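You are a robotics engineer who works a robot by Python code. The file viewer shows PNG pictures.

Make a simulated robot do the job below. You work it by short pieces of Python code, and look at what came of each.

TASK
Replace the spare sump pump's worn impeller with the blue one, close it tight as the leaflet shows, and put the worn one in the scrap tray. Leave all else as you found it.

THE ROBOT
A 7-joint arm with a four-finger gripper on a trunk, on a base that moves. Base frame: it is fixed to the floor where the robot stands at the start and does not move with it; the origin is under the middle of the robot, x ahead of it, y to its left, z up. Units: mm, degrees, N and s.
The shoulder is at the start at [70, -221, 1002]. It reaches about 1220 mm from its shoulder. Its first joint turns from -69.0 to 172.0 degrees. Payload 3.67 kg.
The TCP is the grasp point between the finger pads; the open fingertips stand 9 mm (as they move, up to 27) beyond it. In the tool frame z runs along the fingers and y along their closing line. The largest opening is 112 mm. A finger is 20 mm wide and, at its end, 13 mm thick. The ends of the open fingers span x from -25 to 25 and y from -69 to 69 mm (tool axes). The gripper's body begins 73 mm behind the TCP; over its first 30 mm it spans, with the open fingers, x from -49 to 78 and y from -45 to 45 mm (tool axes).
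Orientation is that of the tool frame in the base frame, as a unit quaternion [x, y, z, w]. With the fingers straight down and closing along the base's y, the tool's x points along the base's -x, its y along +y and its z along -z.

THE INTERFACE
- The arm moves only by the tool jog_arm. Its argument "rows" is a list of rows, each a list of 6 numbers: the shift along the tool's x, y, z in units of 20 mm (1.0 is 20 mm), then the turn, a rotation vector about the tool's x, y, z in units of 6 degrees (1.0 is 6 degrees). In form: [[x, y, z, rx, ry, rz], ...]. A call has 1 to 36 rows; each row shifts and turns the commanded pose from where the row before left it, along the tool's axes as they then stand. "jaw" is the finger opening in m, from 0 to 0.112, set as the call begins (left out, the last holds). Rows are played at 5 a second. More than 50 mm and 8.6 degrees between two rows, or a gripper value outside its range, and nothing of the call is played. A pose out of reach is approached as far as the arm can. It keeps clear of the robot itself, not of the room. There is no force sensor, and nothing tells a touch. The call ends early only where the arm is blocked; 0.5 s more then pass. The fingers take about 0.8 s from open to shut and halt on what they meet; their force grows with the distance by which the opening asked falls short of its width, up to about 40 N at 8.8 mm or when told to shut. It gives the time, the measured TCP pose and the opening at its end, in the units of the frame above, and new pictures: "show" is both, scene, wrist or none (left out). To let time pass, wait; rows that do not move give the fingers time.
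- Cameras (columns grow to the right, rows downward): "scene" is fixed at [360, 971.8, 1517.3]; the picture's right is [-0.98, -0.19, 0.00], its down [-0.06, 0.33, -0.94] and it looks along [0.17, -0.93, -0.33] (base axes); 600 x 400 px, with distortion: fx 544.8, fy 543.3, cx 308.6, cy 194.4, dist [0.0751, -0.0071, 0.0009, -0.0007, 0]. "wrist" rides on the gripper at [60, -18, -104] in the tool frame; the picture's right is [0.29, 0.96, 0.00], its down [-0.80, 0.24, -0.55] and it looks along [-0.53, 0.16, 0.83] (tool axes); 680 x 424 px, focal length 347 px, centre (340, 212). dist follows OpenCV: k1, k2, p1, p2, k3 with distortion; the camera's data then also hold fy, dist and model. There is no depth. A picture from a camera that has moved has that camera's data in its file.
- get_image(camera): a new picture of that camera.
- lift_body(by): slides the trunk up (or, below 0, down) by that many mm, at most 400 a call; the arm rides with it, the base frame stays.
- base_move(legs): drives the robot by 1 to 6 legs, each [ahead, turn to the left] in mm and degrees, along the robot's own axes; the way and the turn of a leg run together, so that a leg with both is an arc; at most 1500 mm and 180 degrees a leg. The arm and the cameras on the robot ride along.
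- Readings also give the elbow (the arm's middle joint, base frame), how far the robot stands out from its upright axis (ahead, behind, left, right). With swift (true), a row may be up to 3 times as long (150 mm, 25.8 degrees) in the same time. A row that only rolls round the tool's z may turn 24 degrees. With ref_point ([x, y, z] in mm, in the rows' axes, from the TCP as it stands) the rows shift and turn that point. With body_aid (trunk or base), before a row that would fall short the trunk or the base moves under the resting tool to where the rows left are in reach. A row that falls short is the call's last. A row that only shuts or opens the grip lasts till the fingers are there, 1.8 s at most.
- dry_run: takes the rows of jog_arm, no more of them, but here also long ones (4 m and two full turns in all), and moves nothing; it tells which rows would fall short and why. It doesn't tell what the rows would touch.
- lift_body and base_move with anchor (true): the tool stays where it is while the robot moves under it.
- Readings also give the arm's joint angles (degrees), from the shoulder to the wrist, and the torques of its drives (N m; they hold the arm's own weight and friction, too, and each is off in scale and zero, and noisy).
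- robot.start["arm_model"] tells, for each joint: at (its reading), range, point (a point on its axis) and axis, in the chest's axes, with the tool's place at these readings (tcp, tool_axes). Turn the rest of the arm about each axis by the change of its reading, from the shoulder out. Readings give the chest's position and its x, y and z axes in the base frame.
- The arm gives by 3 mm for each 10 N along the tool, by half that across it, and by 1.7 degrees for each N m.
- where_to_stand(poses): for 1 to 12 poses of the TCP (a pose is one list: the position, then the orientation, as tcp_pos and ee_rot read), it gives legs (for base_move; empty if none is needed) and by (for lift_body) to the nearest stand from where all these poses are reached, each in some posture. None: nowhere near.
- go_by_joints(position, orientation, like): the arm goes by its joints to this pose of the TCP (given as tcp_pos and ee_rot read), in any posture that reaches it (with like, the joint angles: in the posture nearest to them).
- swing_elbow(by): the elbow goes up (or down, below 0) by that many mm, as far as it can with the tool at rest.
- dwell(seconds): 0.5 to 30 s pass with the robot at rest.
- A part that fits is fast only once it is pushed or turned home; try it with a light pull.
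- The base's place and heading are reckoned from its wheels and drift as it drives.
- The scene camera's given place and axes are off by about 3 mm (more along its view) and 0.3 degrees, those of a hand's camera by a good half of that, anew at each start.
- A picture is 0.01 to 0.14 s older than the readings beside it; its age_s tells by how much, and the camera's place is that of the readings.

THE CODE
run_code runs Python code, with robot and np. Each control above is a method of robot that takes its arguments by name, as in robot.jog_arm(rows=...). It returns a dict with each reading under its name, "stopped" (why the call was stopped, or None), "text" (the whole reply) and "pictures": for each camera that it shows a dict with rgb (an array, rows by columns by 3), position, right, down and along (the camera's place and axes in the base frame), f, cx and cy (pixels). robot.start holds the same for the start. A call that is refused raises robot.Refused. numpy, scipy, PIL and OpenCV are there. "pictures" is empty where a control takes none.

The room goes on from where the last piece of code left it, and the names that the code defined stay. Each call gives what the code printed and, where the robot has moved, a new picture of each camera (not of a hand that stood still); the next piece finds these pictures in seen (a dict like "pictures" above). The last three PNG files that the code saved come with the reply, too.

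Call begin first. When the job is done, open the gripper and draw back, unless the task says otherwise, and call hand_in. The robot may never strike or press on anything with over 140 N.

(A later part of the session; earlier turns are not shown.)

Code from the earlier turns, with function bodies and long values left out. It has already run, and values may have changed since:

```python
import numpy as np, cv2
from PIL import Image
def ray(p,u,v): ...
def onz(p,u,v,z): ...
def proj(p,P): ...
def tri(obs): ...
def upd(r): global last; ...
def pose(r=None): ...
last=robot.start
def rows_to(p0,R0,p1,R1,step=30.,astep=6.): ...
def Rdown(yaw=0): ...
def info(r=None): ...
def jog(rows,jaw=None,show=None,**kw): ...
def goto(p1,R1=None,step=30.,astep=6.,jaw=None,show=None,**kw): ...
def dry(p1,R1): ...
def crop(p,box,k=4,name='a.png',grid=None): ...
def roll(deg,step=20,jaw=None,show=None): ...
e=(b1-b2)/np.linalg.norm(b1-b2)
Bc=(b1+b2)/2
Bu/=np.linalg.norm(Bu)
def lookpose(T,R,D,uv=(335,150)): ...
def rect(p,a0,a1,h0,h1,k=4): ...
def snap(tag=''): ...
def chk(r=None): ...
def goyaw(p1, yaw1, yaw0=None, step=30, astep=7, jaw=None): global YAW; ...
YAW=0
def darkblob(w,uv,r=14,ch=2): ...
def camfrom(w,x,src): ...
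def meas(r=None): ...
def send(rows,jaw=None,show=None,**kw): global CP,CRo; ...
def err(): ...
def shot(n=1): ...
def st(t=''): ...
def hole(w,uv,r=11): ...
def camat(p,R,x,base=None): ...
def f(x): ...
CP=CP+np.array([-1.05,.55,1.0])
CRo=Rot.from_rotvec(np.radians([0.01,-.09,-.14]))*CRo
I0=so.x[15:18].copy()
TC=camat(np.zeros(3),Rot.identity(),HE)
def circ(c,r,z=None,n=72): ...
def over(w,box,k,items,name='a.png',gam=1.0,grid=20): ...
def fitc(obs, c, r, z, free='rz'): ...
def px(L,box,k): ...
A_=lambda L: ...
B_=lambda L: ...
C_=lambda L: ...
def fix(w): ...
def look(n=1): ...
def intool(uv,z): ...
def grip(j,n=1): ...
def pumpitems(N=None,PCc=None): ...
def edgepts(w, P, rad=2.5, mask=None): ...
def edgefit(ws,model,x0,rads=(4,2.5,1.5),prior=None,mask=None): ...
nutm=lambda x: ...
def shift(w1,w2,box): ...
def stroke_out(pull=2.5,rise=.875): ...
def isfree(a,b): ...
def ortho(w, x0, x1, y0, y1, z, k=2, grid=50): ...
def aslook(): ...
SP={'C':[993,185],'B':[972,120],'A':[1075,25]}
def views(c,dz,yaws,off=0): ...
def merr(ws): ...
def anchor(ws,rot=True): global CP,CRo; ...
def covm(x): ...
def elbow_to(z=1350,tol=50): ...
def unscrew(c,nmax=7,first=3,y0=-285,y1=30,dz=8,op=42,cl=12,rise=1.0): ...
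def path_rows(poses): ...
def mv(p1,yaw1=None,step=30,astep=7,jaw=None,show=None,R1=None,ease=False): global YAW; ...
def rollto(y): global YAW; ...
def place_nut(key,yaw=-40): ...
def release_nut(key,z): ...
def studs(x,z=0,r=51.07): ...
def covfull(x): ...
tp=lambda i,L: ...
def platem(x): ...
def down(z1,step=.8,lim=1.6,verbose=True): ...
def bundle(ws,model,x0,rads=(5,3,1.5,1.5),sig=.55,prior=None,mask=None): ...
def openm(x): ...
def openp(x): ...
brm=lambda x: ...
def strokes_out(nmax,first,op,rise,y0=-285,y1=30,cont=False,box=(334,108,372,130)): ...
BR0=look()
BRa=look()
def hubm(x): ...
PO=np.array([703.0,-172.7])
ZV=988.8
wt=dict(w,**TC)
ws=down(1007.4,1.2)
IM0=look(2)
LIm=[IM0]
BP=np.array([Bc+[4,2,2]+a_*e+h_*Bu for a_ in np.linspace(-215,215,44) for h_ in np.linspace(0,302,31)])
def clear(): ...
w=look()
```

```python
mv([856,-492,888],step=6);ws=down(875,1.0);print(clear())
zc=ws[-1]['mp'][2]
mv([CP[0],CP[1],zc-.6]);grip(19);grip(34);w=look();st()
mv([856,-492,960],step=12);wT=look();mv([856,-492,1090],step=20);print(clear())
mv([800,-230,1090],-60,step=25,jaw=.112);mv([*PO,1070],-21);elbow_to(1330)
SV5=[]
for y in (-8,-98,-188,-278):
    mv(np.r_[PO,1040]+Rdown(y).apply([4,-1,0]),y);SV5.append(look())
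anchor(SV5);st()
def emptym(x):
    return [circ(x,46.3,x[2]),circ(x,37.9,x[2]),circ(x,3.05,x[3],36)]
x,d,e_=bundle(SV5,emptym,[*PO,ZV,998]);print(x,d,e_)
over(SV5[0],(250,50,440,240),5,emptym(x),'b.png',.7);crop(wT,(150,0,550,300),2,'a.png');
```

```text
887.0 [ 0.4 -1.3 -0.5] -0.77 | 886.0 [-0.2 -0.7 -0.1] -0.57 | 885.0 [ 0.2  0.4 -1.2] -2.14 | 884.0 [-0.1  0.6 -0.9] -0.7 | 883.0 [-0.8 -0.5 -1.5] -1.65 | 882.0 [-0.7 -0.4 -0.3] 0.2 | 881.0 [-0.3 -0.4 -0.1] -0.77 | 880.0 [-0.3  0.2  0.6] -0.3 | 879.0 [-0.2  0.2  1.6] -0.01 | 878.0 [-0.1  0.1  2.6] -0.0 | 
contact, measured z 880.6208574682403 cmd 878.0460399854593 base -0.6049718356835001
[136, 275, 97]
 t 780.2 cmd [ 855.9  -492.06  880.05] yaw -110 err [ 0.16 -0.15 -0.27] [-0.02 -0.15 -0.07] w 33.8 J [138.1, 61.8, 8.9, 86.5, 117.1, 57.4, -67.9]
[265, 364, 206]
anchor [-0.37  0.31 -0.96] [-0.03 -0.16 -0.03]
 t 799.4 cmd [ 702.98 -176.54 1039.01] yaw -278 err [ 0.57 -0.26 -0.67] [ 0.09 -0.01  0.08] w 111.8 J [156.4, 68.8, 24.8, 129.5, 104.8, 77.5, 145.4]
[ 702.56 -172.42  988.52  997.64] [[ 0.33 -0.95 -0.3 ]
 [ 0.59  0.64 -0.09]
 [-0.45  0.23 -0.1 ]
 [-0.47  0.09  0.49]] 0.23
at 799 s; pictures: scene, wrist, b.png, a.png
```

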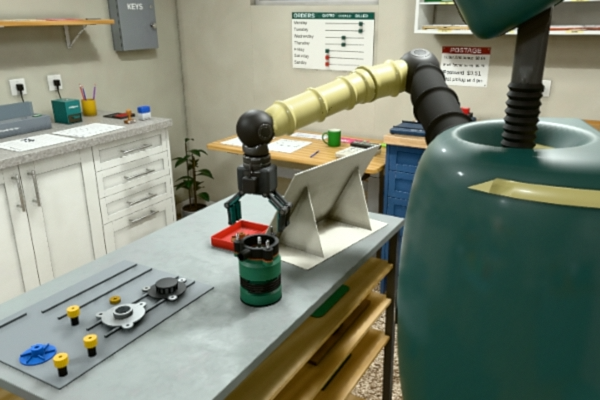

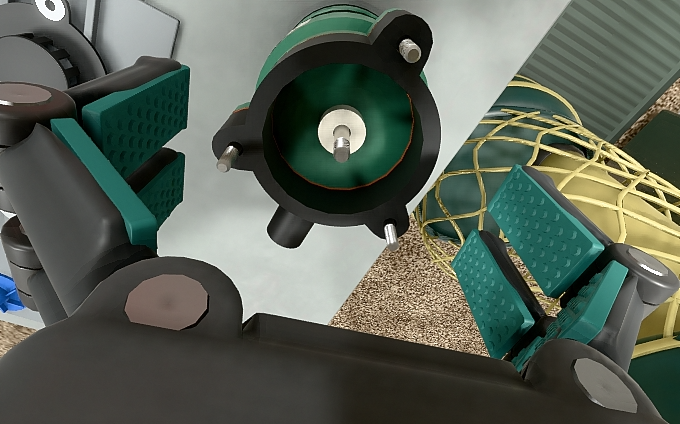

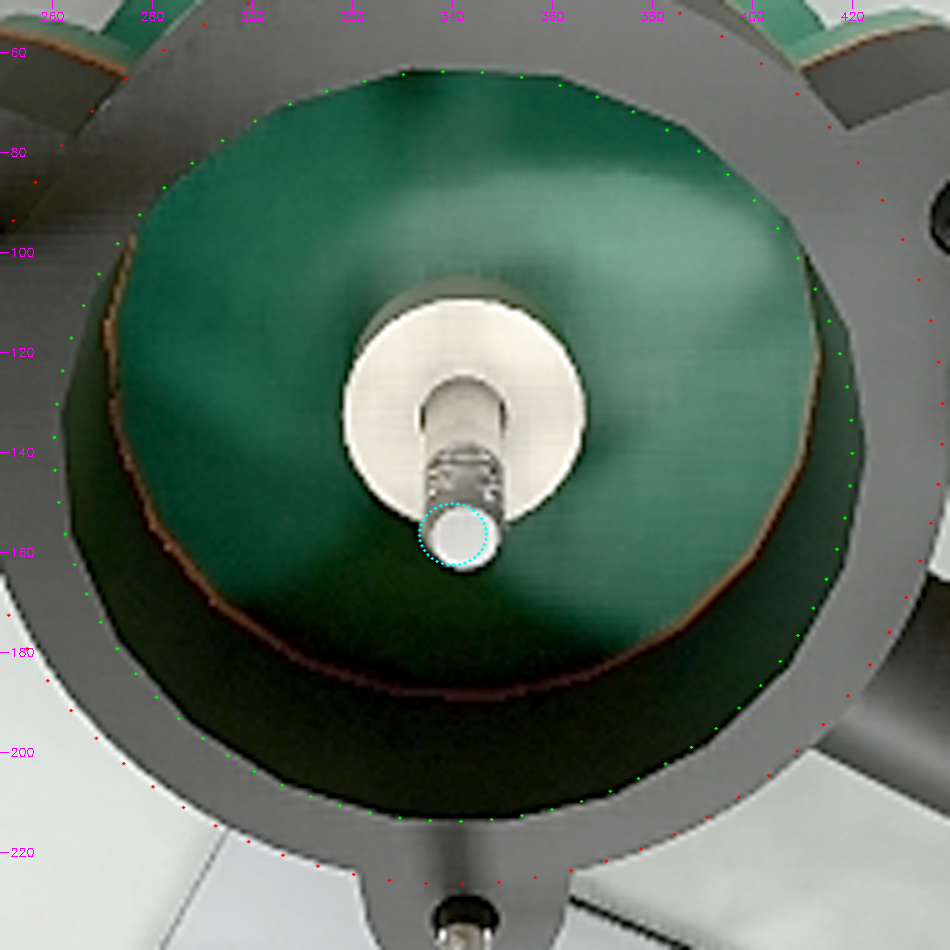

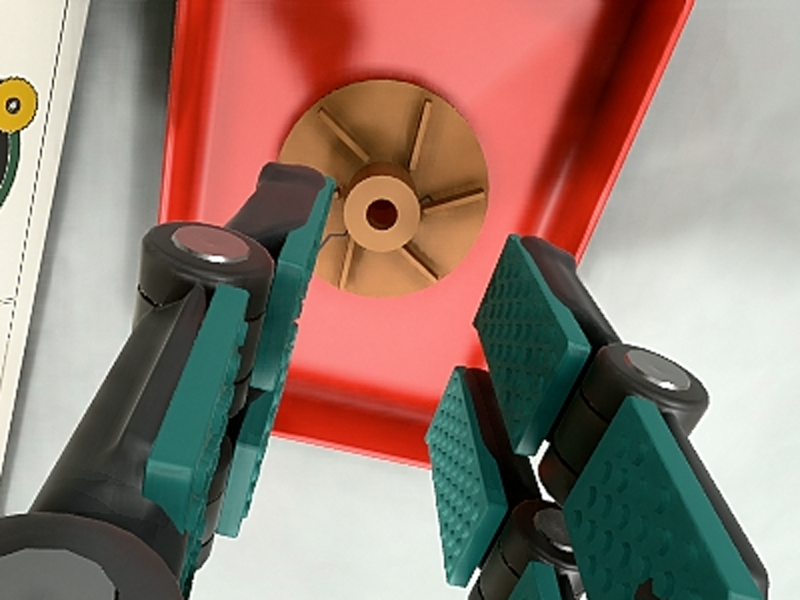

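```python
PO=np.array([702.8,-172.55]);ZV=988.7
mv([720,-160,1080],-200);mv([900,0,1080],-21,jaw=.03);mv([I0[0],I0[1],960]);mv([I0[0],I0[1],912],step=12);w1=look();st()
impm=lambda x:[circ(x,11,x[2]),circ(x,4.4,x[2],36),circ(x,33.3,x[2]-17.3)]
print(edgefit([w1],lambda x:impm([*x,863.6]),I0[:2]),w1['mp'])
mv([I0[0],I0[1],894],step=6);w2=look();st()
print(edgefit([w2],lambda x:impm([*x,863.6]),I0[:2]),w2['mp'])
xt=edgefit([dict(w2,**TC)],lambda x:[circ(x,11,x[2]),circ(x,4.4,x[2],36),circ(x,33.3,x[2]+17.3)],[0,0,30.4]);print(xt)
over(w2,(230,20,460,260),4,impm([I0[0],I0[1],863.6]),'a.png',.8);
```

```text
t 811.7 cmd [1078.63  138.59  911.99] yaw -21 err [0.26 0.2  1.47] [-0.13  0.09 -0.01] w 29.9 J [102.5, 20.3, 61.5, 71.2, 109.7, 71.9, -113.4]
(array([1078.7 ,  138.42]), 0.26, 148) [1078.88  138.79  913.46]
 t 813.0 cmd [1078.63  138.6   893.99] yaw -21 err [ 0.95 -0.66  0.44] [-0.12  0.11 -0.02] w 29.9 J [101.4, 20.1, 61.1, 71.0, 109.1, 70.8, -113.3]
(array([1079.75,  138.04]), 0.29, 142) [1079.59  137.94  894.43]
(array([ 0.49, -0.04, 29.17]), 0.25, 138)
at 813 s; pictures: scene, wrist, a.png
```

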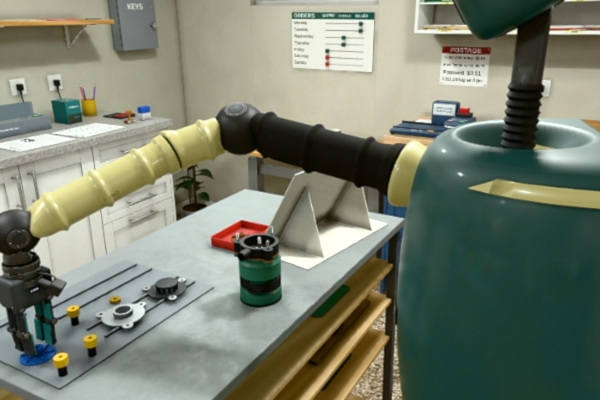

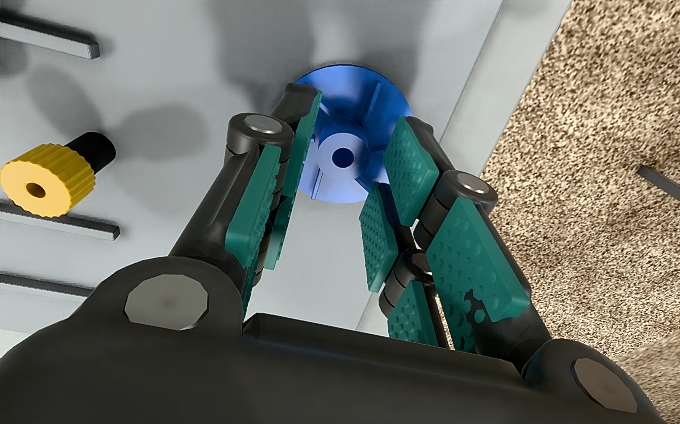

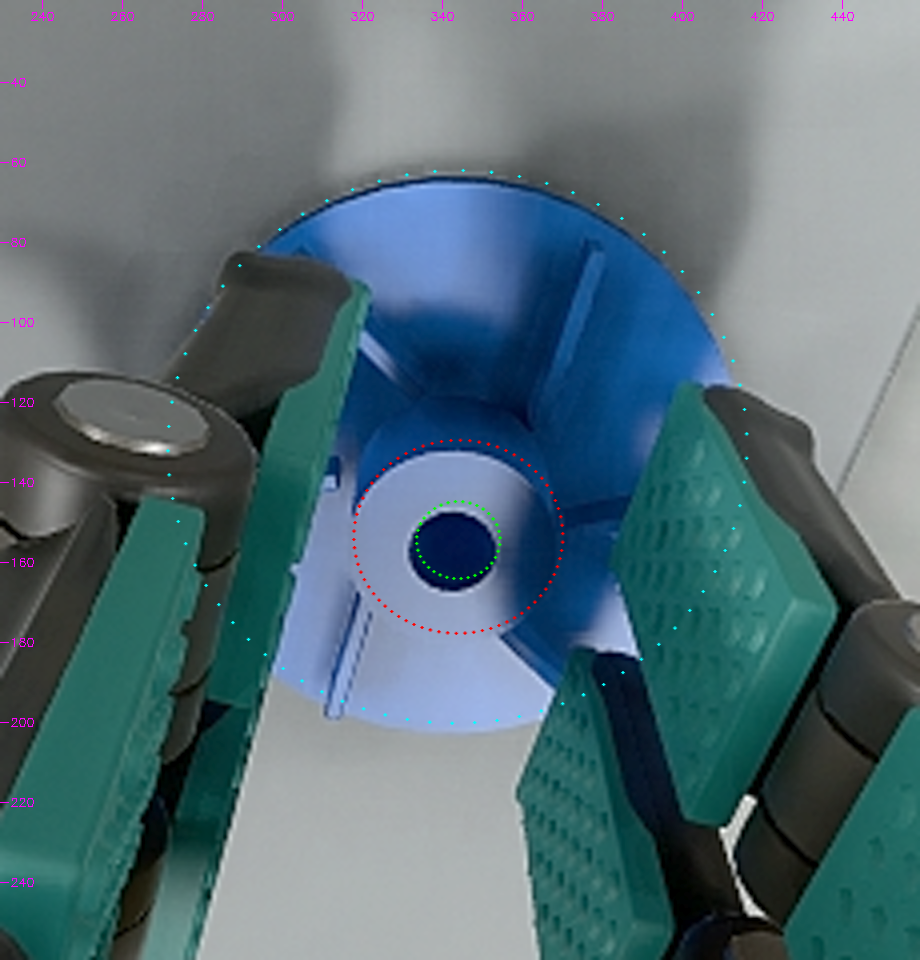

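```python
mv([I0[0],I0[1],882.2],step=3);grip(24);grip(20.5);grip(13);w=look();st()
mv([I0[0],I0[1],930],step=8,ease=True);BL0=look();st()
def imph(x):
    # x,y of hub top, z, tilt offsets of the disc centre
    return [circ([x[0],x[1]],11,x[2]),circ([x[0],x[1]],4.4,x[2],36),circ([x[3],x[4]],33.3,x[2]+17.3)]
for w_ in (w,BL0,LIm[-1],LIm[0]):
    print(edgefit([dict(w_,**TC)],lambda x:imph([x[0],x[1],18.3,x[2],x[3]]),[0,0,0,0]),edgefit([dict(w_,**TC)],lambda x:imph([x[0],x[1],x[2],x[0],x[1]]),[0,0,18.3]))
Image.fromarray(np.hstack([over(dict(w_,**TC),(260,50,430,230),5,imph([0,0,18.3,0,0]),None,.6) for w_ in (BL0,LIm[-1])])).save('a.png')
```

```text
t 816.2 cmd [1078.64  138.6   882.19] yaw -21 err [ 0.32 -0.77 -0.32] [-0.08  0.07 -0.02] w 17.9 J [100.6, 20.1, 60.9, 70.8, 108.8, 70.1, -113.4]
 t 819.2 cmd [1078.62  138.59  929.99] yaw -21 err [-0.01  0.21  0.11] [-0.12  0.1  -0.03] w 17.9 J [103.4, 20.5, 62.1, 71.4, 110.1, 73.0, -113.5]
(array([ 0.08,  0.04,  0.48, -0.11]), 0.29, 135) (array([ 0.69, -0.21, 17.04]), 0.26, 131)
(array([0.06, 0.03, 0.02, 0.14]), 0.32, 136) (array([ 0.13,  0.02, 18.02]), 0.31, 135)
(array([-0.25,  0.19,  0.09,  0.08]), 0.27, 141) (array([-0.07,  0.09, 17.95]), 0.27, 136)
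(array([-0.14,  0.27, -0.1 ,  0.13]), 0.29, 116) (array([ 0.  ,  0.16, 17.94]), 0.35, 114)
at 819 s; pictures: scene, wrist, a.png
```

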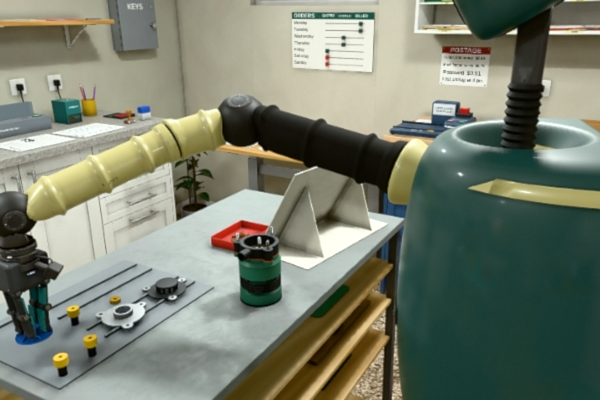

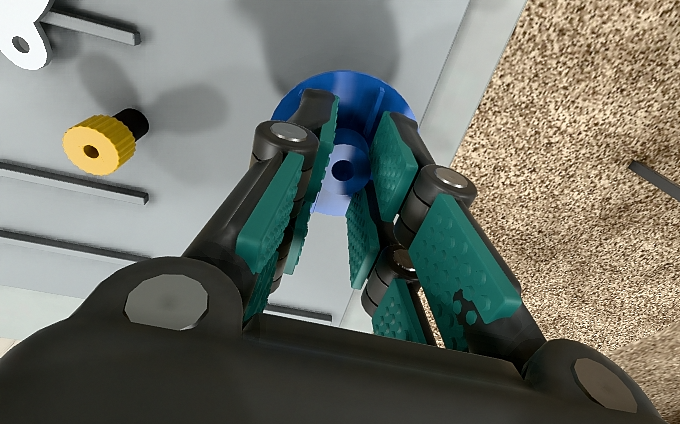

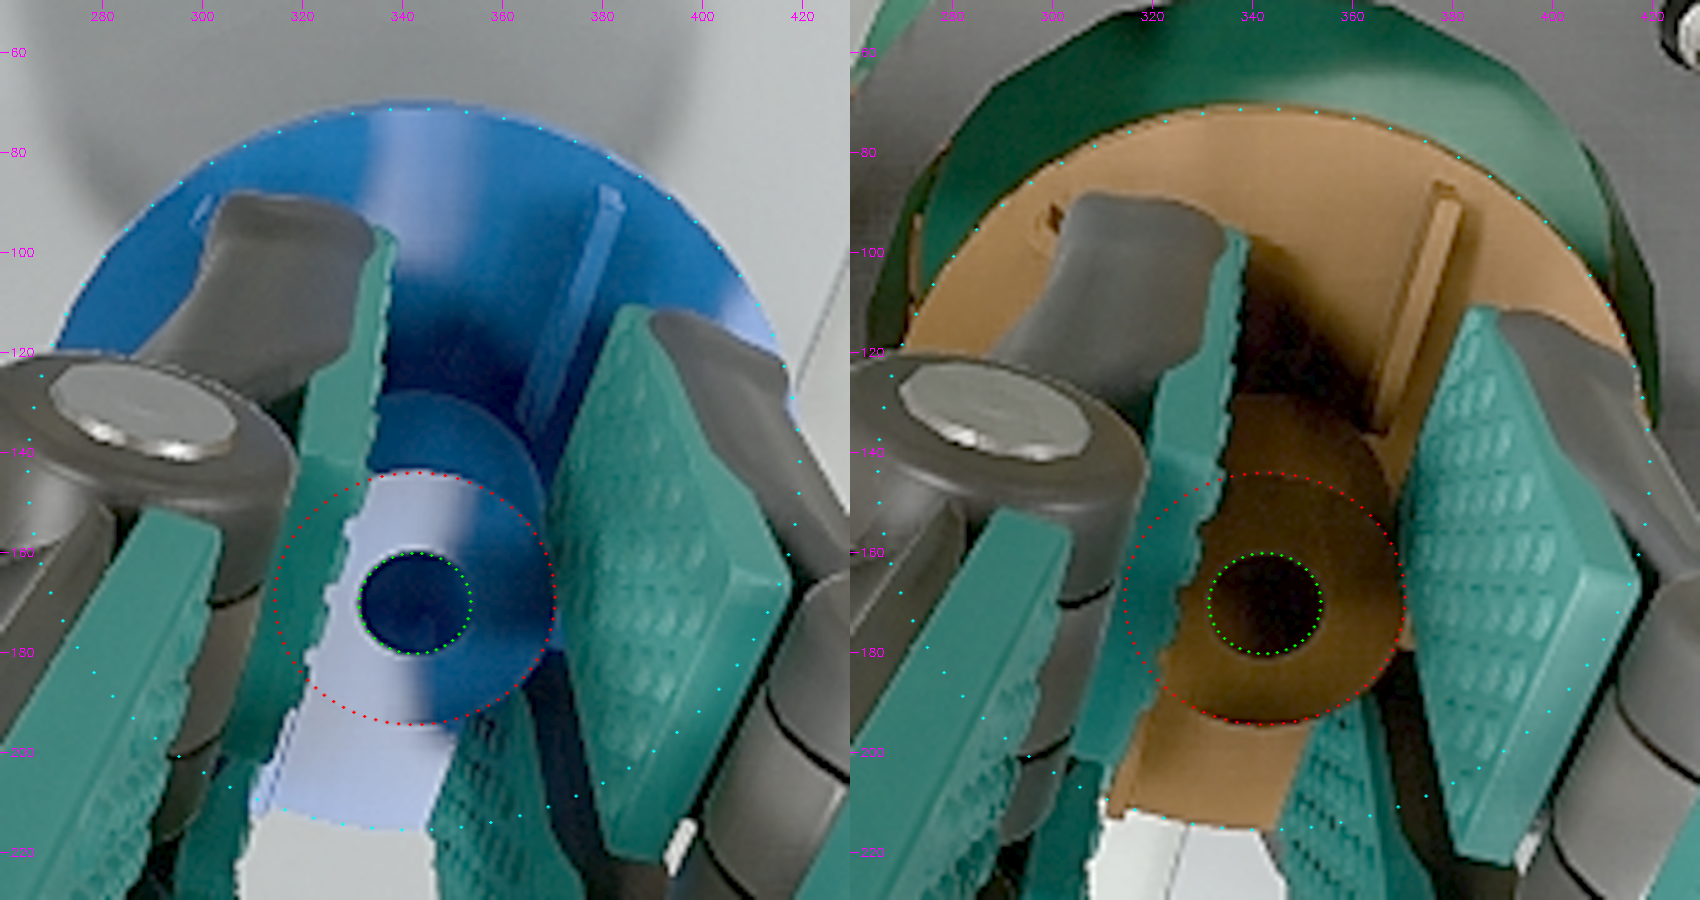

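```python
mv([1000,80,1085],step=25);mv([*PO,1085],step=25);elbow_to(1330,40);mv([*PO,1048],step=8);mv([*PO,1041],step=3);w=look();st()
def pumpt(x):
    # tool frame: x,y,z of the housing top, angle of stud B from -y
    S=[[x[0]+51.0*np.cos(np.radians(x[3]+a)),x[1]+51.0*np.sin(np.radians(x[3]+a))] for a in(-90,30,150)]
    return [circ(x,46.3,x[2],120),circ(x,37.9,x[2],120)]+[circ(q,2.25,x[2]-20.7,24) for q in S[:2]]+[circ(q,11.0,x[2],36) for q in S[:2]]
def tfit(w,model,x0,**k): return edgefit([dict(w,**TC)],model,x0,**k)
for w_ in LIm[2:]+[w]:
    print(w_['cp'][2].round(1),tfit(w_,pumpt,[0,0,w_['cp'][2]-989.3,0]))
x=tfit(w,pumpt,[0,0,CP[2]-989.3,0])[0]
over(dict(w,**TC),(190,0,490,230),5,pumpt(x),'a.png',.6);
```

```text
elbow [367.6, -517.0, 1276.5]->[360.8, -506.9, 1326.6]
 t 828.8 cmd [ 702.82 -172.45 1041.01] yaw -21 err [-0.53 -0.92  1.38] [-0.12  0.06 -0.04] w 17.9 J [148.0, 72.8, 36.2, 129.5, 103.1, 83.2, -109.8]
1014.0 (array([-0.15, -0.08, 24.49, -0.27]), 0.49, 246)
1020.0 (array([-0.21,  0.1 , 30.78,  0.07]), 0.46, 249)
1028.0 (array([ 0.33,  0.01, 38.24, -0.13]), 0.48, 244)
1036.0 (array([ 0.95,  0.41, 46.25, -0.26]), 0.38, 246)
1045.0 (array([ 0.85, -0.28, 54.87,  0.05]), 0.35, 244)
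1041.0 (array([-0.15,  0.05, 52.8 , -0.17]), 0.33, 252)
at 829 s; pictures: scene, wrist, a.png
```

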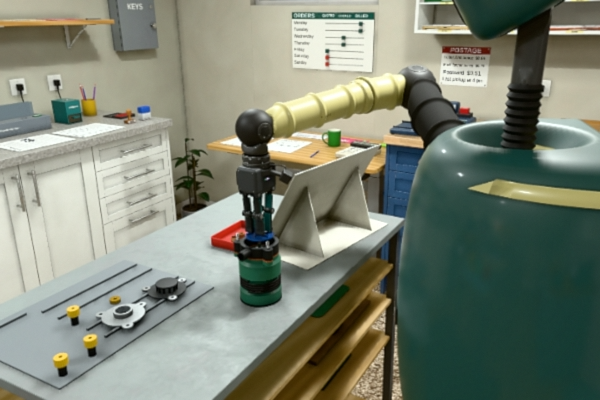

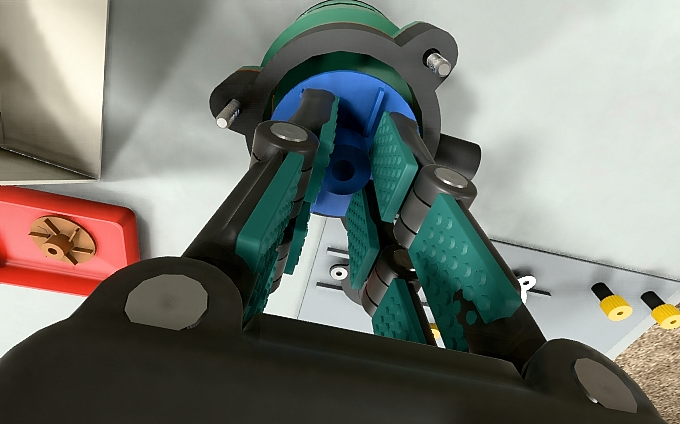

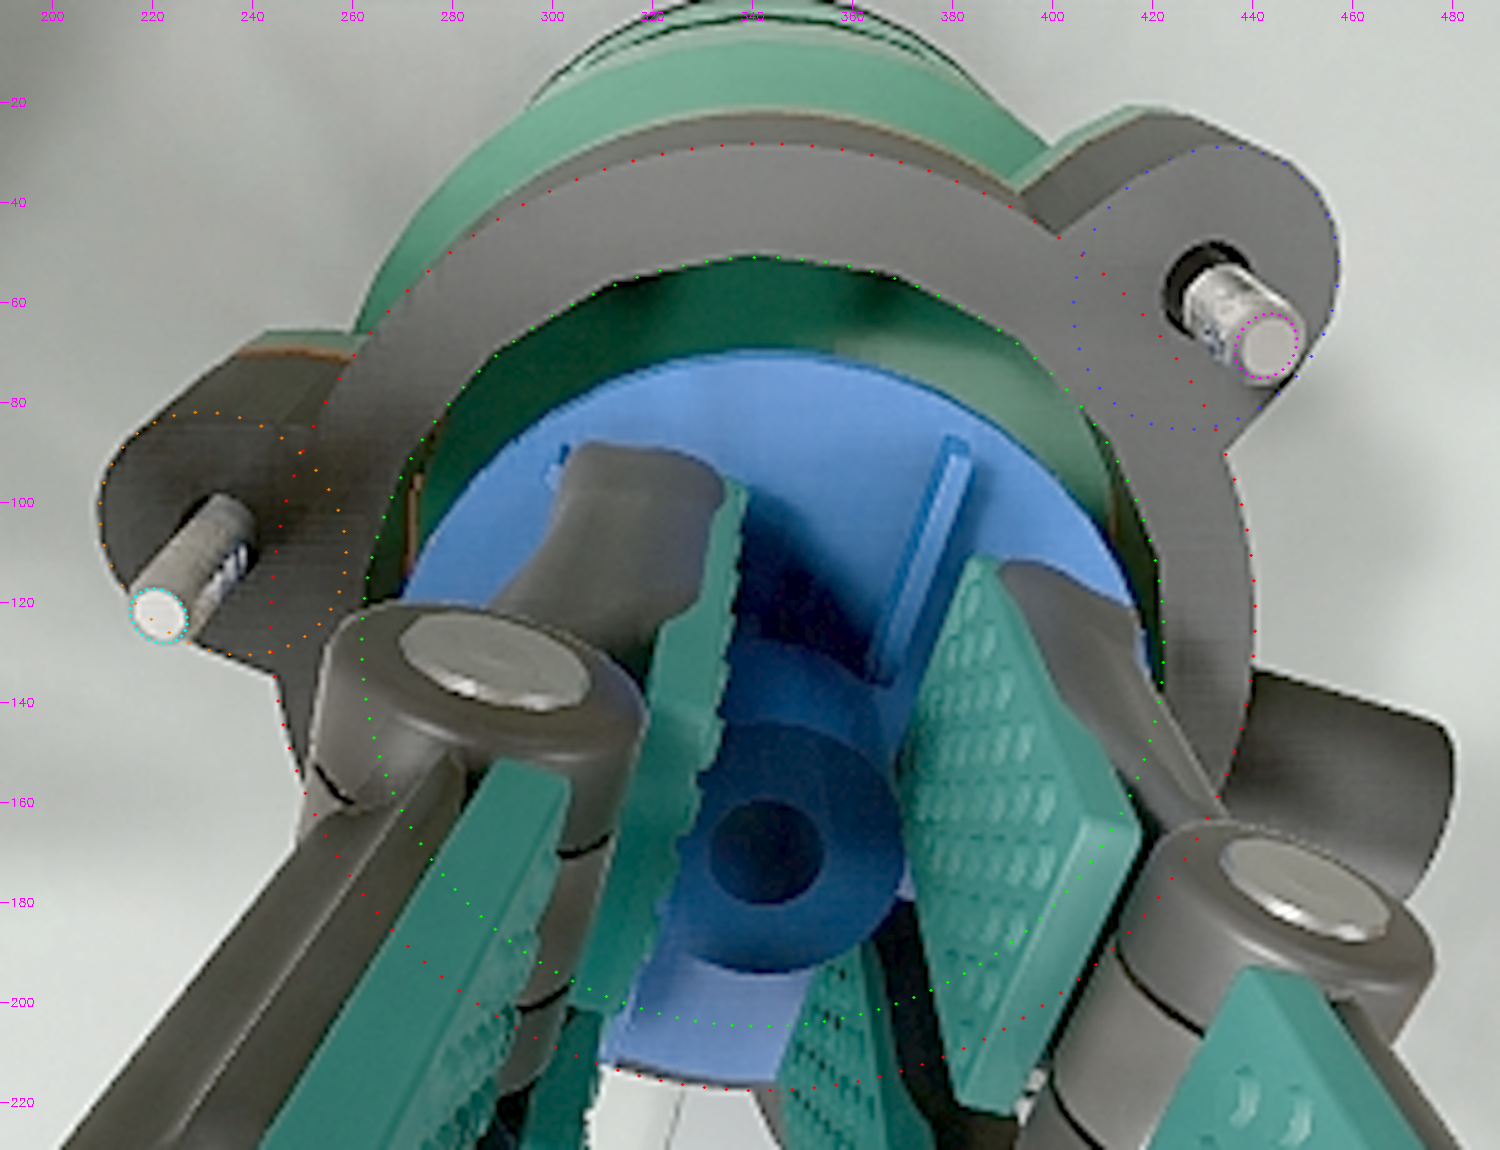

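```python
def insert(z1,model,x,step=1.0,lim=1.8,servo_to=None,tgt=(0,0)):
    ws=[];off=x[2]-CP[2];x=np.array(x,float)
    while CP[2]>z1+.11:
        t=np.array([CP[0],CP[1],max(z1,CP[2]-step)])
        if servo_to is not None and CP[2]>servo_to:
            dxy=CRo.apply([x[0]-tgt[0],x[1]-tgt[1],0])[:2]*.6
            if np.linalg.norm(dxy)>.15:t[:2]+=dxy
        x[2]+=t[2]-CP[2]
        mv(t,show='wrist');w=aslook();x=tfit(w,model,x)[0];ws.append(w)
        lag=x[2]-CP[2]-off
        print(round(CP[2],1),x.round(1),'lag',round(lag,1),'m',round(w['mp'][2]-CP[2],1),end=' | ')
        if lag>lim: print('\nHELD');break
    return ws,x
ws,x=insert(1020,pumpt,x,1.0,servo_to=1037)
crop(ws[-1],(260,50,430,230),5,'a.png');
```

```text
1040.0 [-0.2 -0.2 52.4  0.3] lag 0.6 m 2.0 | 1039.0 [ 0.2  0.2 50.7 -0. ] lag -0.1 m 0.7 | 1038.0 [ 0.1 -0.2 50.2 -0.1] lag 0.4 m 1.2 | 1037.0 [ 0.1 -0.6 48.6  0.1] lag -0.2 m 0.3 | 1036.0 [ 0.5  0.  47.9 -0.1] lag 0.1 m 0.7 | 1035.0 [ 0.8  0.3 47.2 -0.2] lag 0.4 m 0.5 | 1034.0 [ 0.   0.6 46.4 -0.1] lag 0.6 m 1.9 | 1033.0 [ 0.   0.4 44.4 -0.2] lag -0.4 m 1.0 | 1032.0 [ 0.4  0.6 43.  -0.1] lag -0.8 m -0.1 | 1031.0 [ 0.2  0.4 42.3  0. ] lag -0.5 m 0.4 | 1030.0 [ 0.5  0.7 41.1 -0.2] lag -0.7 m 0.4 | 1029.0 [ 0.3  0.4 40.7 -0.2] lag -0.1 m 0.9 | 1028.0 [-0.1  0.3 39.2 -0.1] lag -0.6 m 0.0 | 1027.0 [ 0.1  0.5 38.8 -0.1] lag -0.0 m 0.7 | 1026.0 [ 0.4  0.7 37.5 -0.2] lag -0.3 m 0.7 | 1025.0 [ 0.5  0.7 37.3 -0.1] lag 0.5 m 1.6 | 1024.0 [ 0.4  0.6 35.5  0.1] lag -0.3 m 0.1 | 1023.0 [ 0.4  0.5 33.9  0.3] lag -0.9 m -1.0 | 1022.0 [ 0.4  0.5 33.9  0.3] lag 0.1 m 0.1 | 1021.0 [ 0.6  0.4 31.8  0.2] lag -1.0 m 0.8 | 1020.0 [ 0.5  0.1 31.4  0.2] lag -0.4 m 0.7 |
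at 839 s; pictures: scene, wrist, a.png
```

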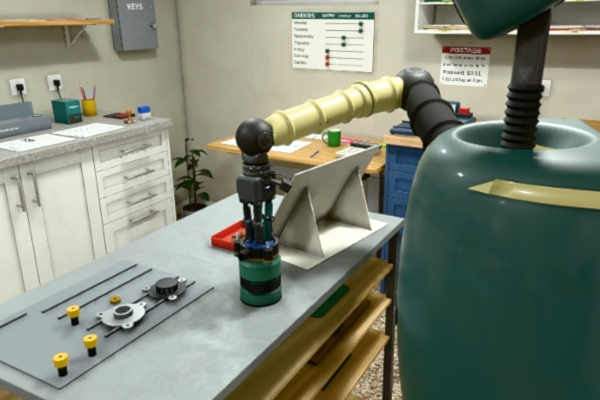

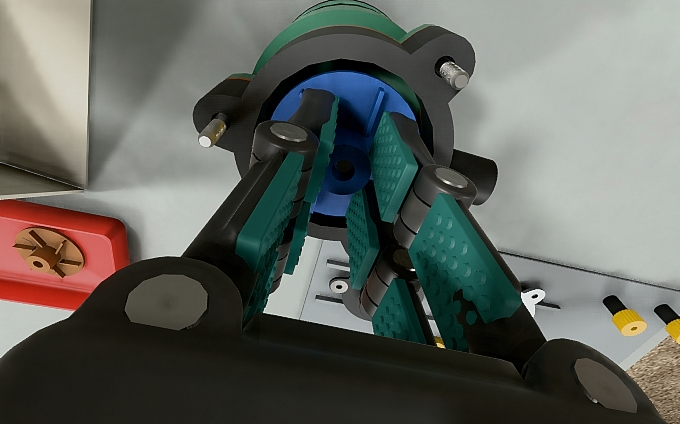

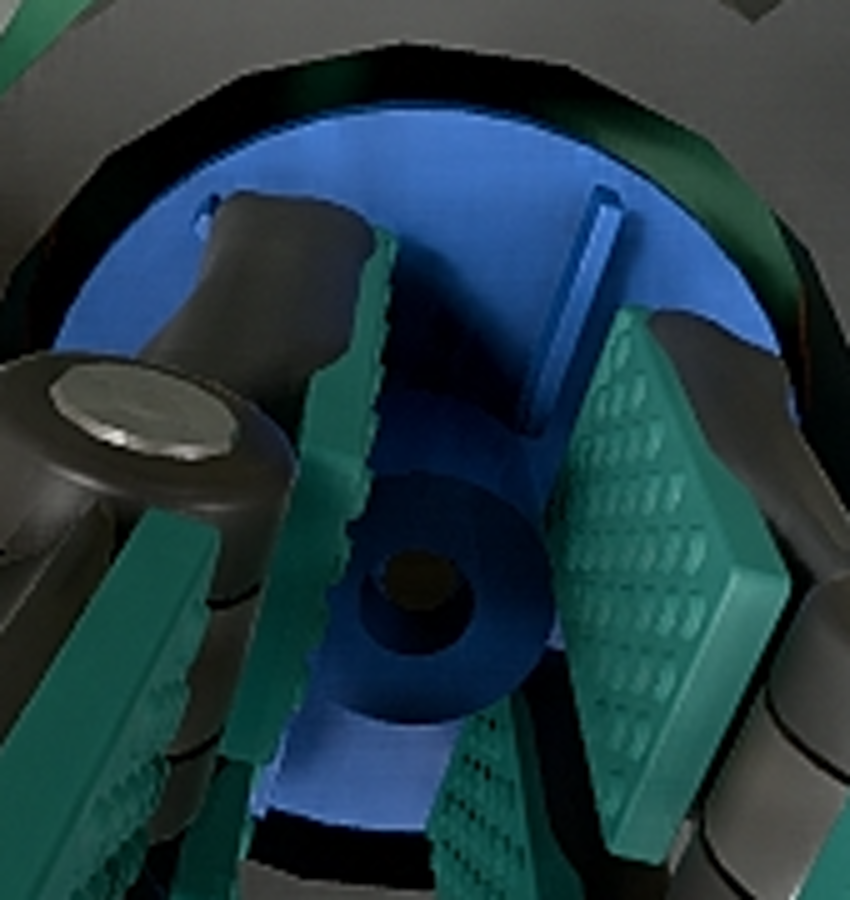

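```python
ws,x=insert(1003.4,pumpt,x,1.0,lim=2.0)
print(tfit(IM0,pumpt,[0,0,18,0]))
Image.fromarray(np.hstack([over(w_,(260,30,480,230),4,[],None,.6) for w_ in (ws[-1],IM0)])).save('a.png')
```

```text
1019.0 [ 0.7  0.3 29.8  0.3] lag -0.6 m -0.4 | 1018.0 [ 0.8  0.3 29.8  0.3] lag 0.5 m 0.6 | 1017.0 [ 0.7  0.  28.3  0.3] lag -0.1 m 0.4 | 1016.0 [ 0.4  0.4 27.2  0.3] lag -0.2 m -0.0 | 1015.0 [ 0.5  0.5 27.   0.3] lag 0.6 m 0.8 | 1014.0 [ 0.4  0.4 25.2  0.3] lag -0.1 m 0.7 | 1013.0 [ 0.2 -0.2 24.7  0.3] lag 0.4 m 1.3 | 1012.0 [ 0.5  0.1 23.9  0.2] lag 0.6 m 1.7 | 1011.0 [ 0.7  0.3 22.3  0.2] lag -0.0 m 1.3 | 1010.0 [ 0.5  0.  21.8  0.3] lag 0.4 m 1.8 | 1009.0 [ 0.7  0.3 21.5  0.2] lag 1.1 m 1.7 | 1008.0 [ 0.8  0.3 20.   0.2] lag 0.6 m 0.8 | 1007.0 [ 0.5  0.4 18.4  0.3] lag 0.1 m -0.2 | 1006.0 [ 0.5  0.4 17.8  0.3] lag 0.4 m 0.4 | 1005.0 [ 0.6  0.4 17.8  0.2] lag 1.4 m 1.9 | 1004.0 [ 0.5  0.4 17.8  0.3] lag 2.4 m 2.9 | 
HELD
(array([ 0.52,  0.3 , 17.58,  0.2 ]), 0.38, 243)
at 845 s; pictures: scene, wrist, a.png
```

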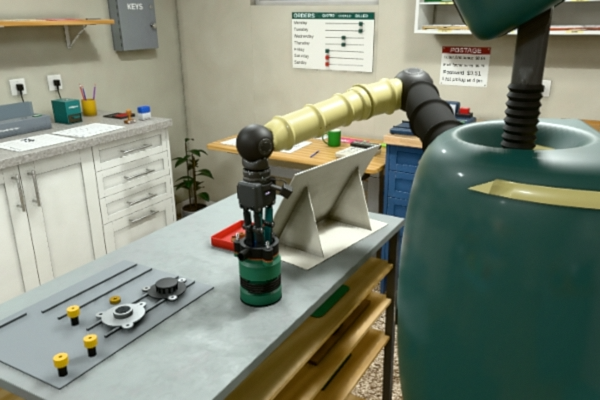

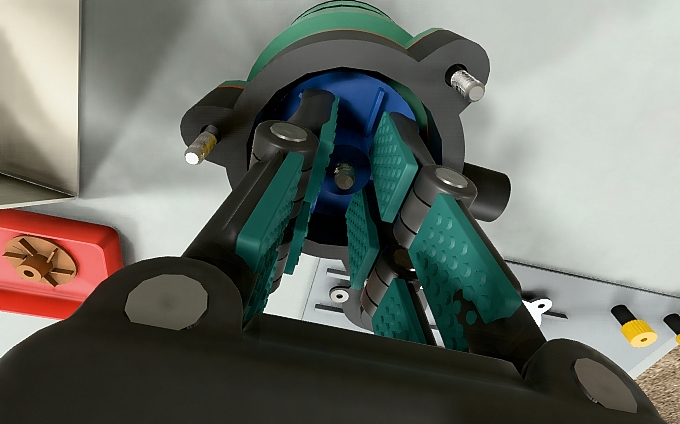

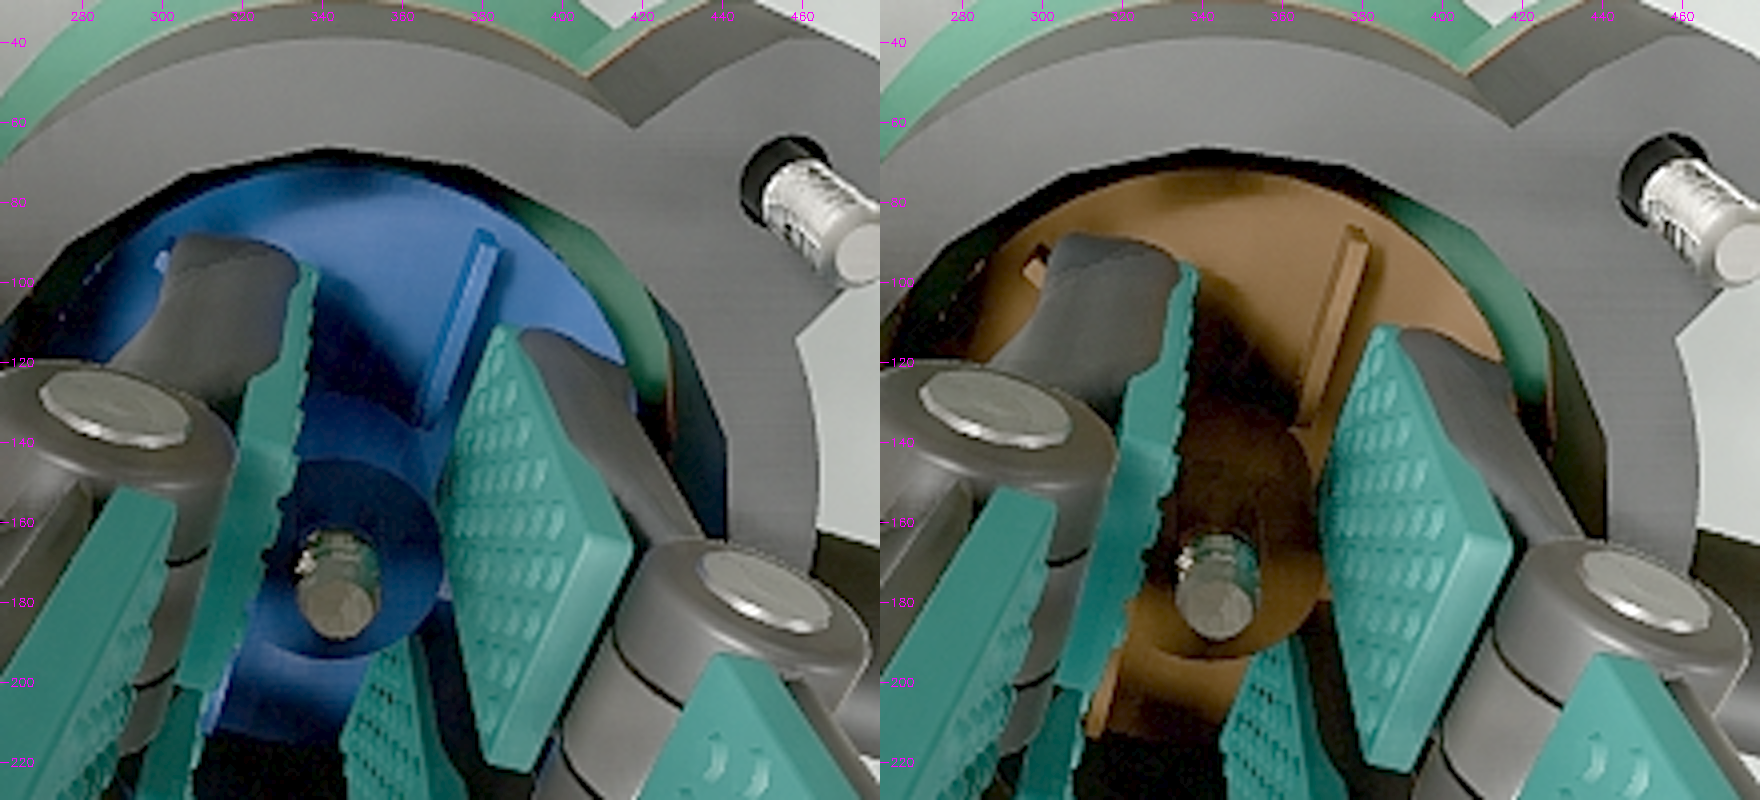

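```python
st()
mv([CP[0],CP[1],1006]);grip(19);grip(24);w=look();st()
mv([CP[0],CP[1],1020],step=2);mv([*PO,1042],step=8);grip(60)
SV6=[]
for y in (-8,-128,-248):
    mv(np.r_[PO,1040]+Rdown(y).apply([4,-1,0]),y);SV6.append(look())
anchor(SV6);st()
x,d,e_=bundle(SV6,hubm,[*PO,ZV,988.5,998]);print(x,d,e_)
over(SV6[0],(250,50,440,240),5,hubm(x),'b.png',.8);
```

```text
 t 845.3 cmd [ 702.69 -172.82 1004.01] yaw -21 err [ 0.97 -0.18  2.87] [-0.08  0.   -0.18] w 17.9 J [145.3, 72.9, 34.5, 130.0, 99.9, 80.1, -109.3]
 t 847.5 cmd [ 702.69 -172.82 1006.01] yaw -21 err [0.36 0.3  0.75] [ 0.07  0.17 -0.17] w 24.4 J [145.3, 72.9, 34.5, 130.0, 100.0, 80.0, -109.3]
anchor [ 0.36 -0.25  0.74] [ 0.08  0.25 -0.04]
 t 860.8 cmd [ 705.67 -176.15 1040.75] yaw -248 err [-0.39  0.5  -0.52] [-0.12 -0.16  0.1 ] w 60.4 J [156.2, 68.2, 25.0, 129.0, 105.5, 77.4, 115.0]
[ 702.81 -172.51  989.1   989.05  998.11] [[-0.44  0.1  -0.44]
 [-0.02  0.3  -0.25]
 [ 0.47 -0.4   0.69]] 0.24
at 861 s; pictures: scene, wrist, b.png
```

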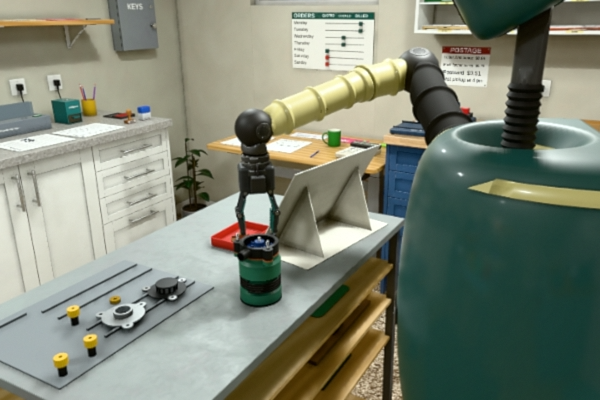

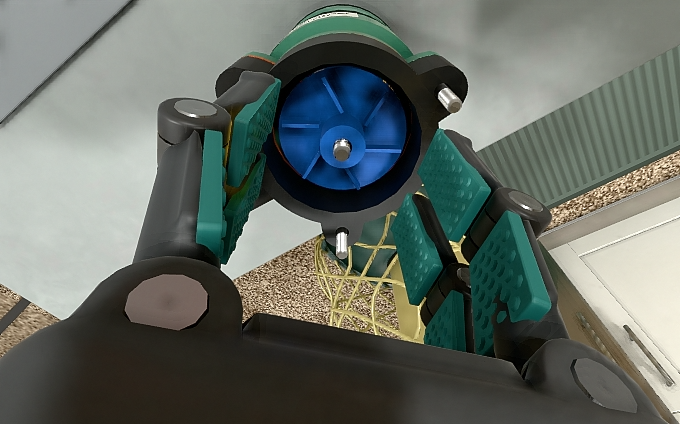

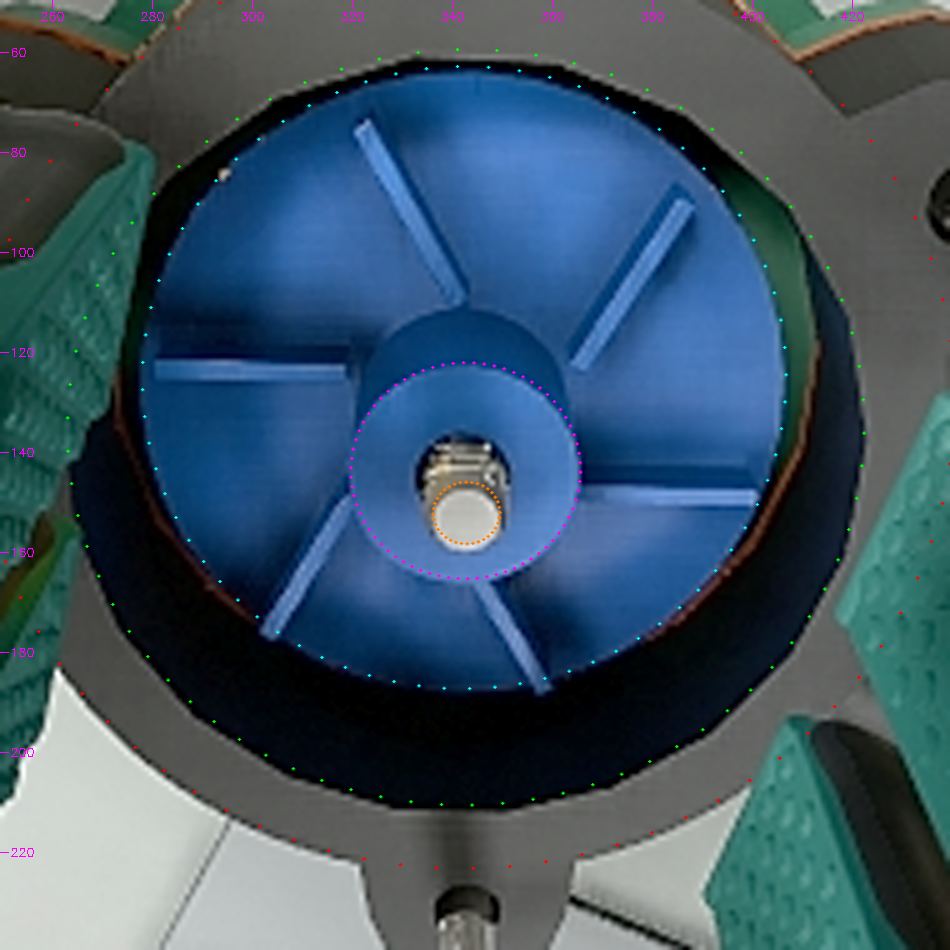

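```python
mv([720,-160,1075],-200);mv([900,-110,1060],-19,jaw=.034);mv([1037.5,-79.6,960]);mv([1037.5,-79.6,895],step=12);w1=look();st()
brt=lambda x:[circ(x,12.26,x[2]),circ(x,4.1,x[2],36)]
print(edgefit([w1],lambda x:brm([*x,854]),SP['br']),w1['mp'],tfit(w1,lambda x:brt([*x,41]),[0,0]))
mv([1037.5,-79.6,873],step=4);w2=look();st();print(tfit(w2,lambda x:brt([*x,18.8]),[0,0]),tfit(BRa,lambda x:brt([*x,17.6]),[0,0]))
grip(28);grip(24);grip(12);w3=look();st()
mv([1037.5,-79.6,920],step=8,ease=True);BR1=look()
for w_ in(w3,BR1,BR0):print(tfit(w_,lambda x:brt([0,x[0],x[1]]),[0,18.5]),w_['w'])
Image.fromarray(np.hstack([over(dict(w_,**TC),(290,110,400,220),7,brt([0,0,18.3])+[circ([0,0],12.26,28.3)],None,.7) for w_ in (BR1,BR0)])).save('a.png')
```

```text
t 872.0 cmd [1037.43  -79.68  894.94] yaw -19 err [-0.41 -0.02 -0.41] [-0.15 -0.06 -0.13] w 34.4 J [107.8, 38.5, 53.1, 82.3, 108.3, 67.4, -124.6]
(array([1037.27,  -79.24]), 0.49, 104) [1037.02  -79.7   894.52] (array([-0.27,  0.58]), 0.48, 106)
 t 873.9 cmd [1037.43  -79.68  872.94] yaw -19 err [-0.15 -0.83  0.28] [-0.17 -0.15 -0.07] w 34.4 J [106.2, 38.2, 52.8, 81.8, 107.7, 66.0, -124.5]
(array([0.62, 0.47]), 0.48, 102) (array([ 0.18, -0.45]), 0.52, 99)
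 t 876.0 cmd [1037.43  -79.68  872.94] yaw -19 err [-0.78 -0.44  0.36] [-0.08 -0.08 -0.07] w 22.5 J [106.2, 38.2, 52.8, 81.9, 107.7, 66.0, -124.5]
(array([ 0.08, 18.61]), 0.61, 93) 22.5
(array([ 0.08, 18.76]), 0.44, 80) 22.5
(array([-0.19, 17.35]), 0.43, 105) 22.6
at 879 s; pictures: scene, wrist, a.png
```

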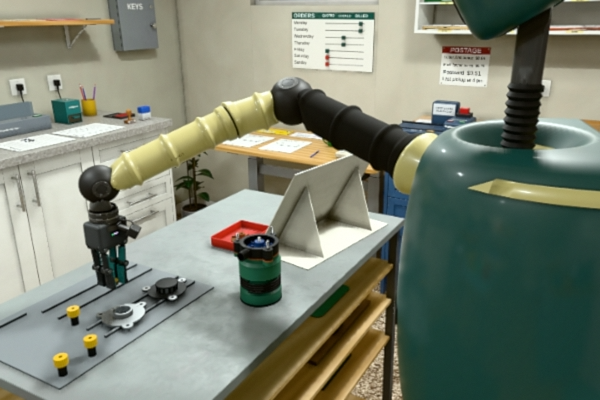

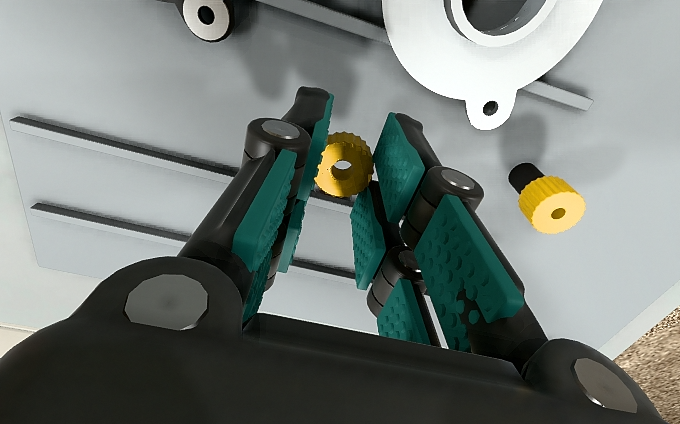

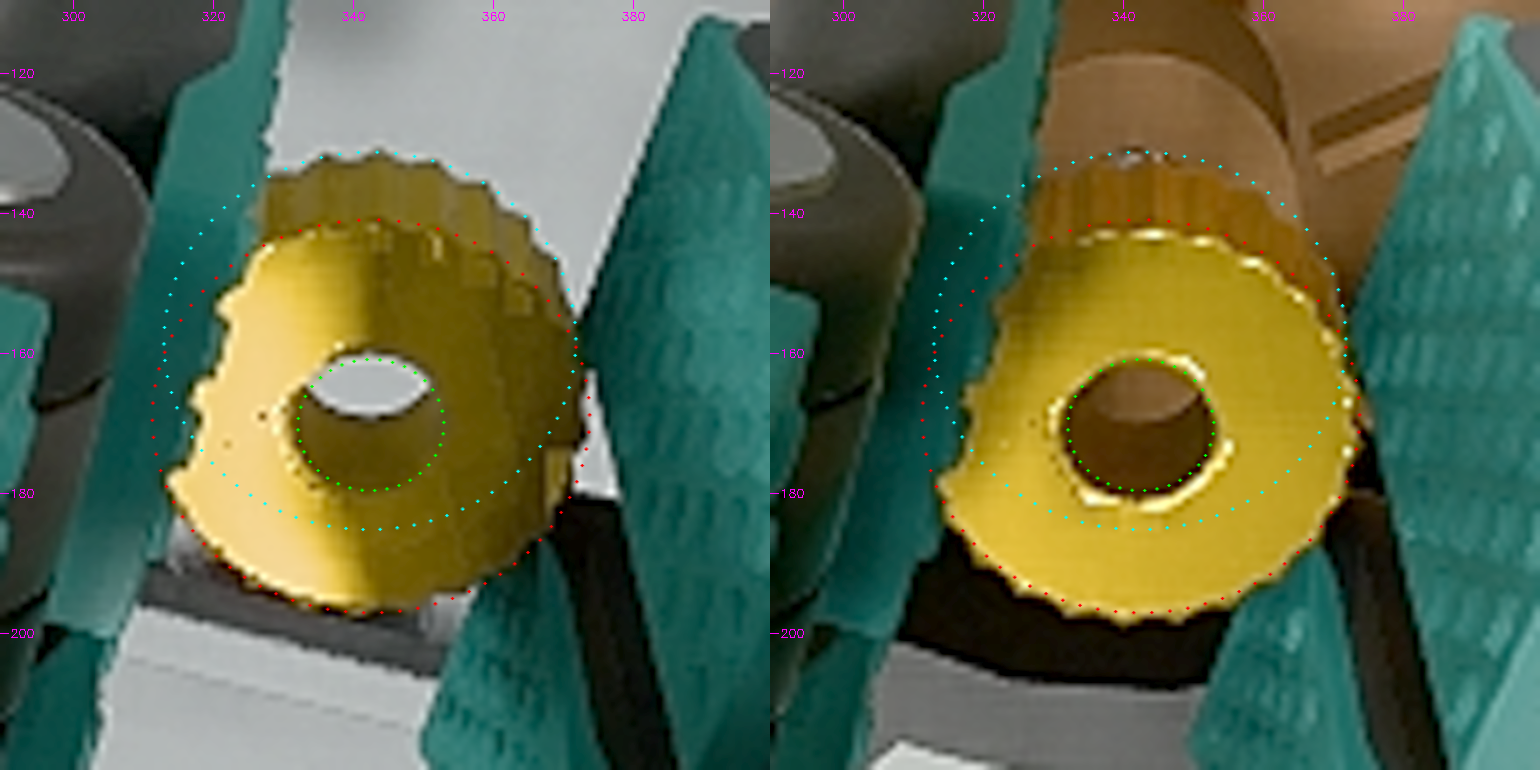

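```python
def pumpt(x):
    S=[[x[0]+51.0*np.cos(np.radians(x[3]+a)),x[1]+51.0*np.sin(np.radians(x[3]+a))] for a in(-90,30,150)]
    return [circ(x,46.3,x[2],120),circ(x,37.9,x[2],120)]+[circ(q,2.25,x[2]-20.7,24) for q in S]+[circ(q,11.0,x[2],36) for q in S]
mv([1000,-90,1070],step=25);mv([*PO,1070],-21,step=25);elbow_to(1330,40);mv([*PO,1045],28,step=8);mv([*PO,1032],step=3);w=look();st()
x,*r_=tfit(w,pumpt,[0,0,CP[2]-989.3,YAW+21]);print(x,r_)
over(dict(w,**TC),(190,0,490,230),5,pumpt(x),'a.png',.6)
ws,x=insert(1019,pumpt,x,.8,lim=1.8,servo_to=1027,tgt=(0.3,0.15))
crop(ws[-1],(280,100,410,220),6,'b.png');
```

```text
elbow [366.6, -515.4, 1288.5]->[358.3, -506.2, 1326.5]
 t 888.6 cmd [ 702.9  -172.58 1031.92] yaw 28 err [-0.56  0.22 -0.17] [-0.13 -0.03 -0.1 ] w 22.5 J [146.8, 73.1, 36.4, 129.7, 102.0, 82.7, -158.5]
[-0.57  0.05 43.17 48.6 ] [0.46, 267]
1031.1 [-0.5 -0.3 41.6 48.8] lag -0.8 m -0.0 | 1030.3 [ 0.5  0.6 41.1 48.6] lag -0.5 m -0.2 | 1029.5 [ 0.9  0.3 40.5 48.6] lag -0.2 m -0.4 | 1028.7 [ 1.  -0.2 39.8 48.8] lag -0.1 m -0.2 | 1027.9 [-0.2  0.5 38.3 48.7] lag -0.9 m -0.9 | 1027.1 [-0.1  0.4 37.8 48.8] lag -0.6 m -0.5 | 1026.3 [-0.   0.  37.3 48.8] lag -0.3 m -0.0 | 1025.5 [-0.   0.4 36.6 48.4] lag -0.2 m -0.5 | 1024.7 [ 0.2 -0.1 35.9 48.7] lag -0.1 m 0.3 | 1023.9 [-0.3  0.  33.9 48.5] lag -1.3 m -0.9 | 1023.1 [-0.3  0.  33.9 48.4] lag -0.5 m -0.1 | 1022.3 [-0.3 -0.  33.9 48.5] lag 0.3 m 0.6 | 1021.5 [-0.3  0.  33.9 48.4] lag 1.1 m 1.4 | 1020.7 [-0.3  0.  33.9 48.4] lag 1.9 m 2.2 | 
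HELD
at 895 s; pictures: scene, wrist, a.png, b.png
```

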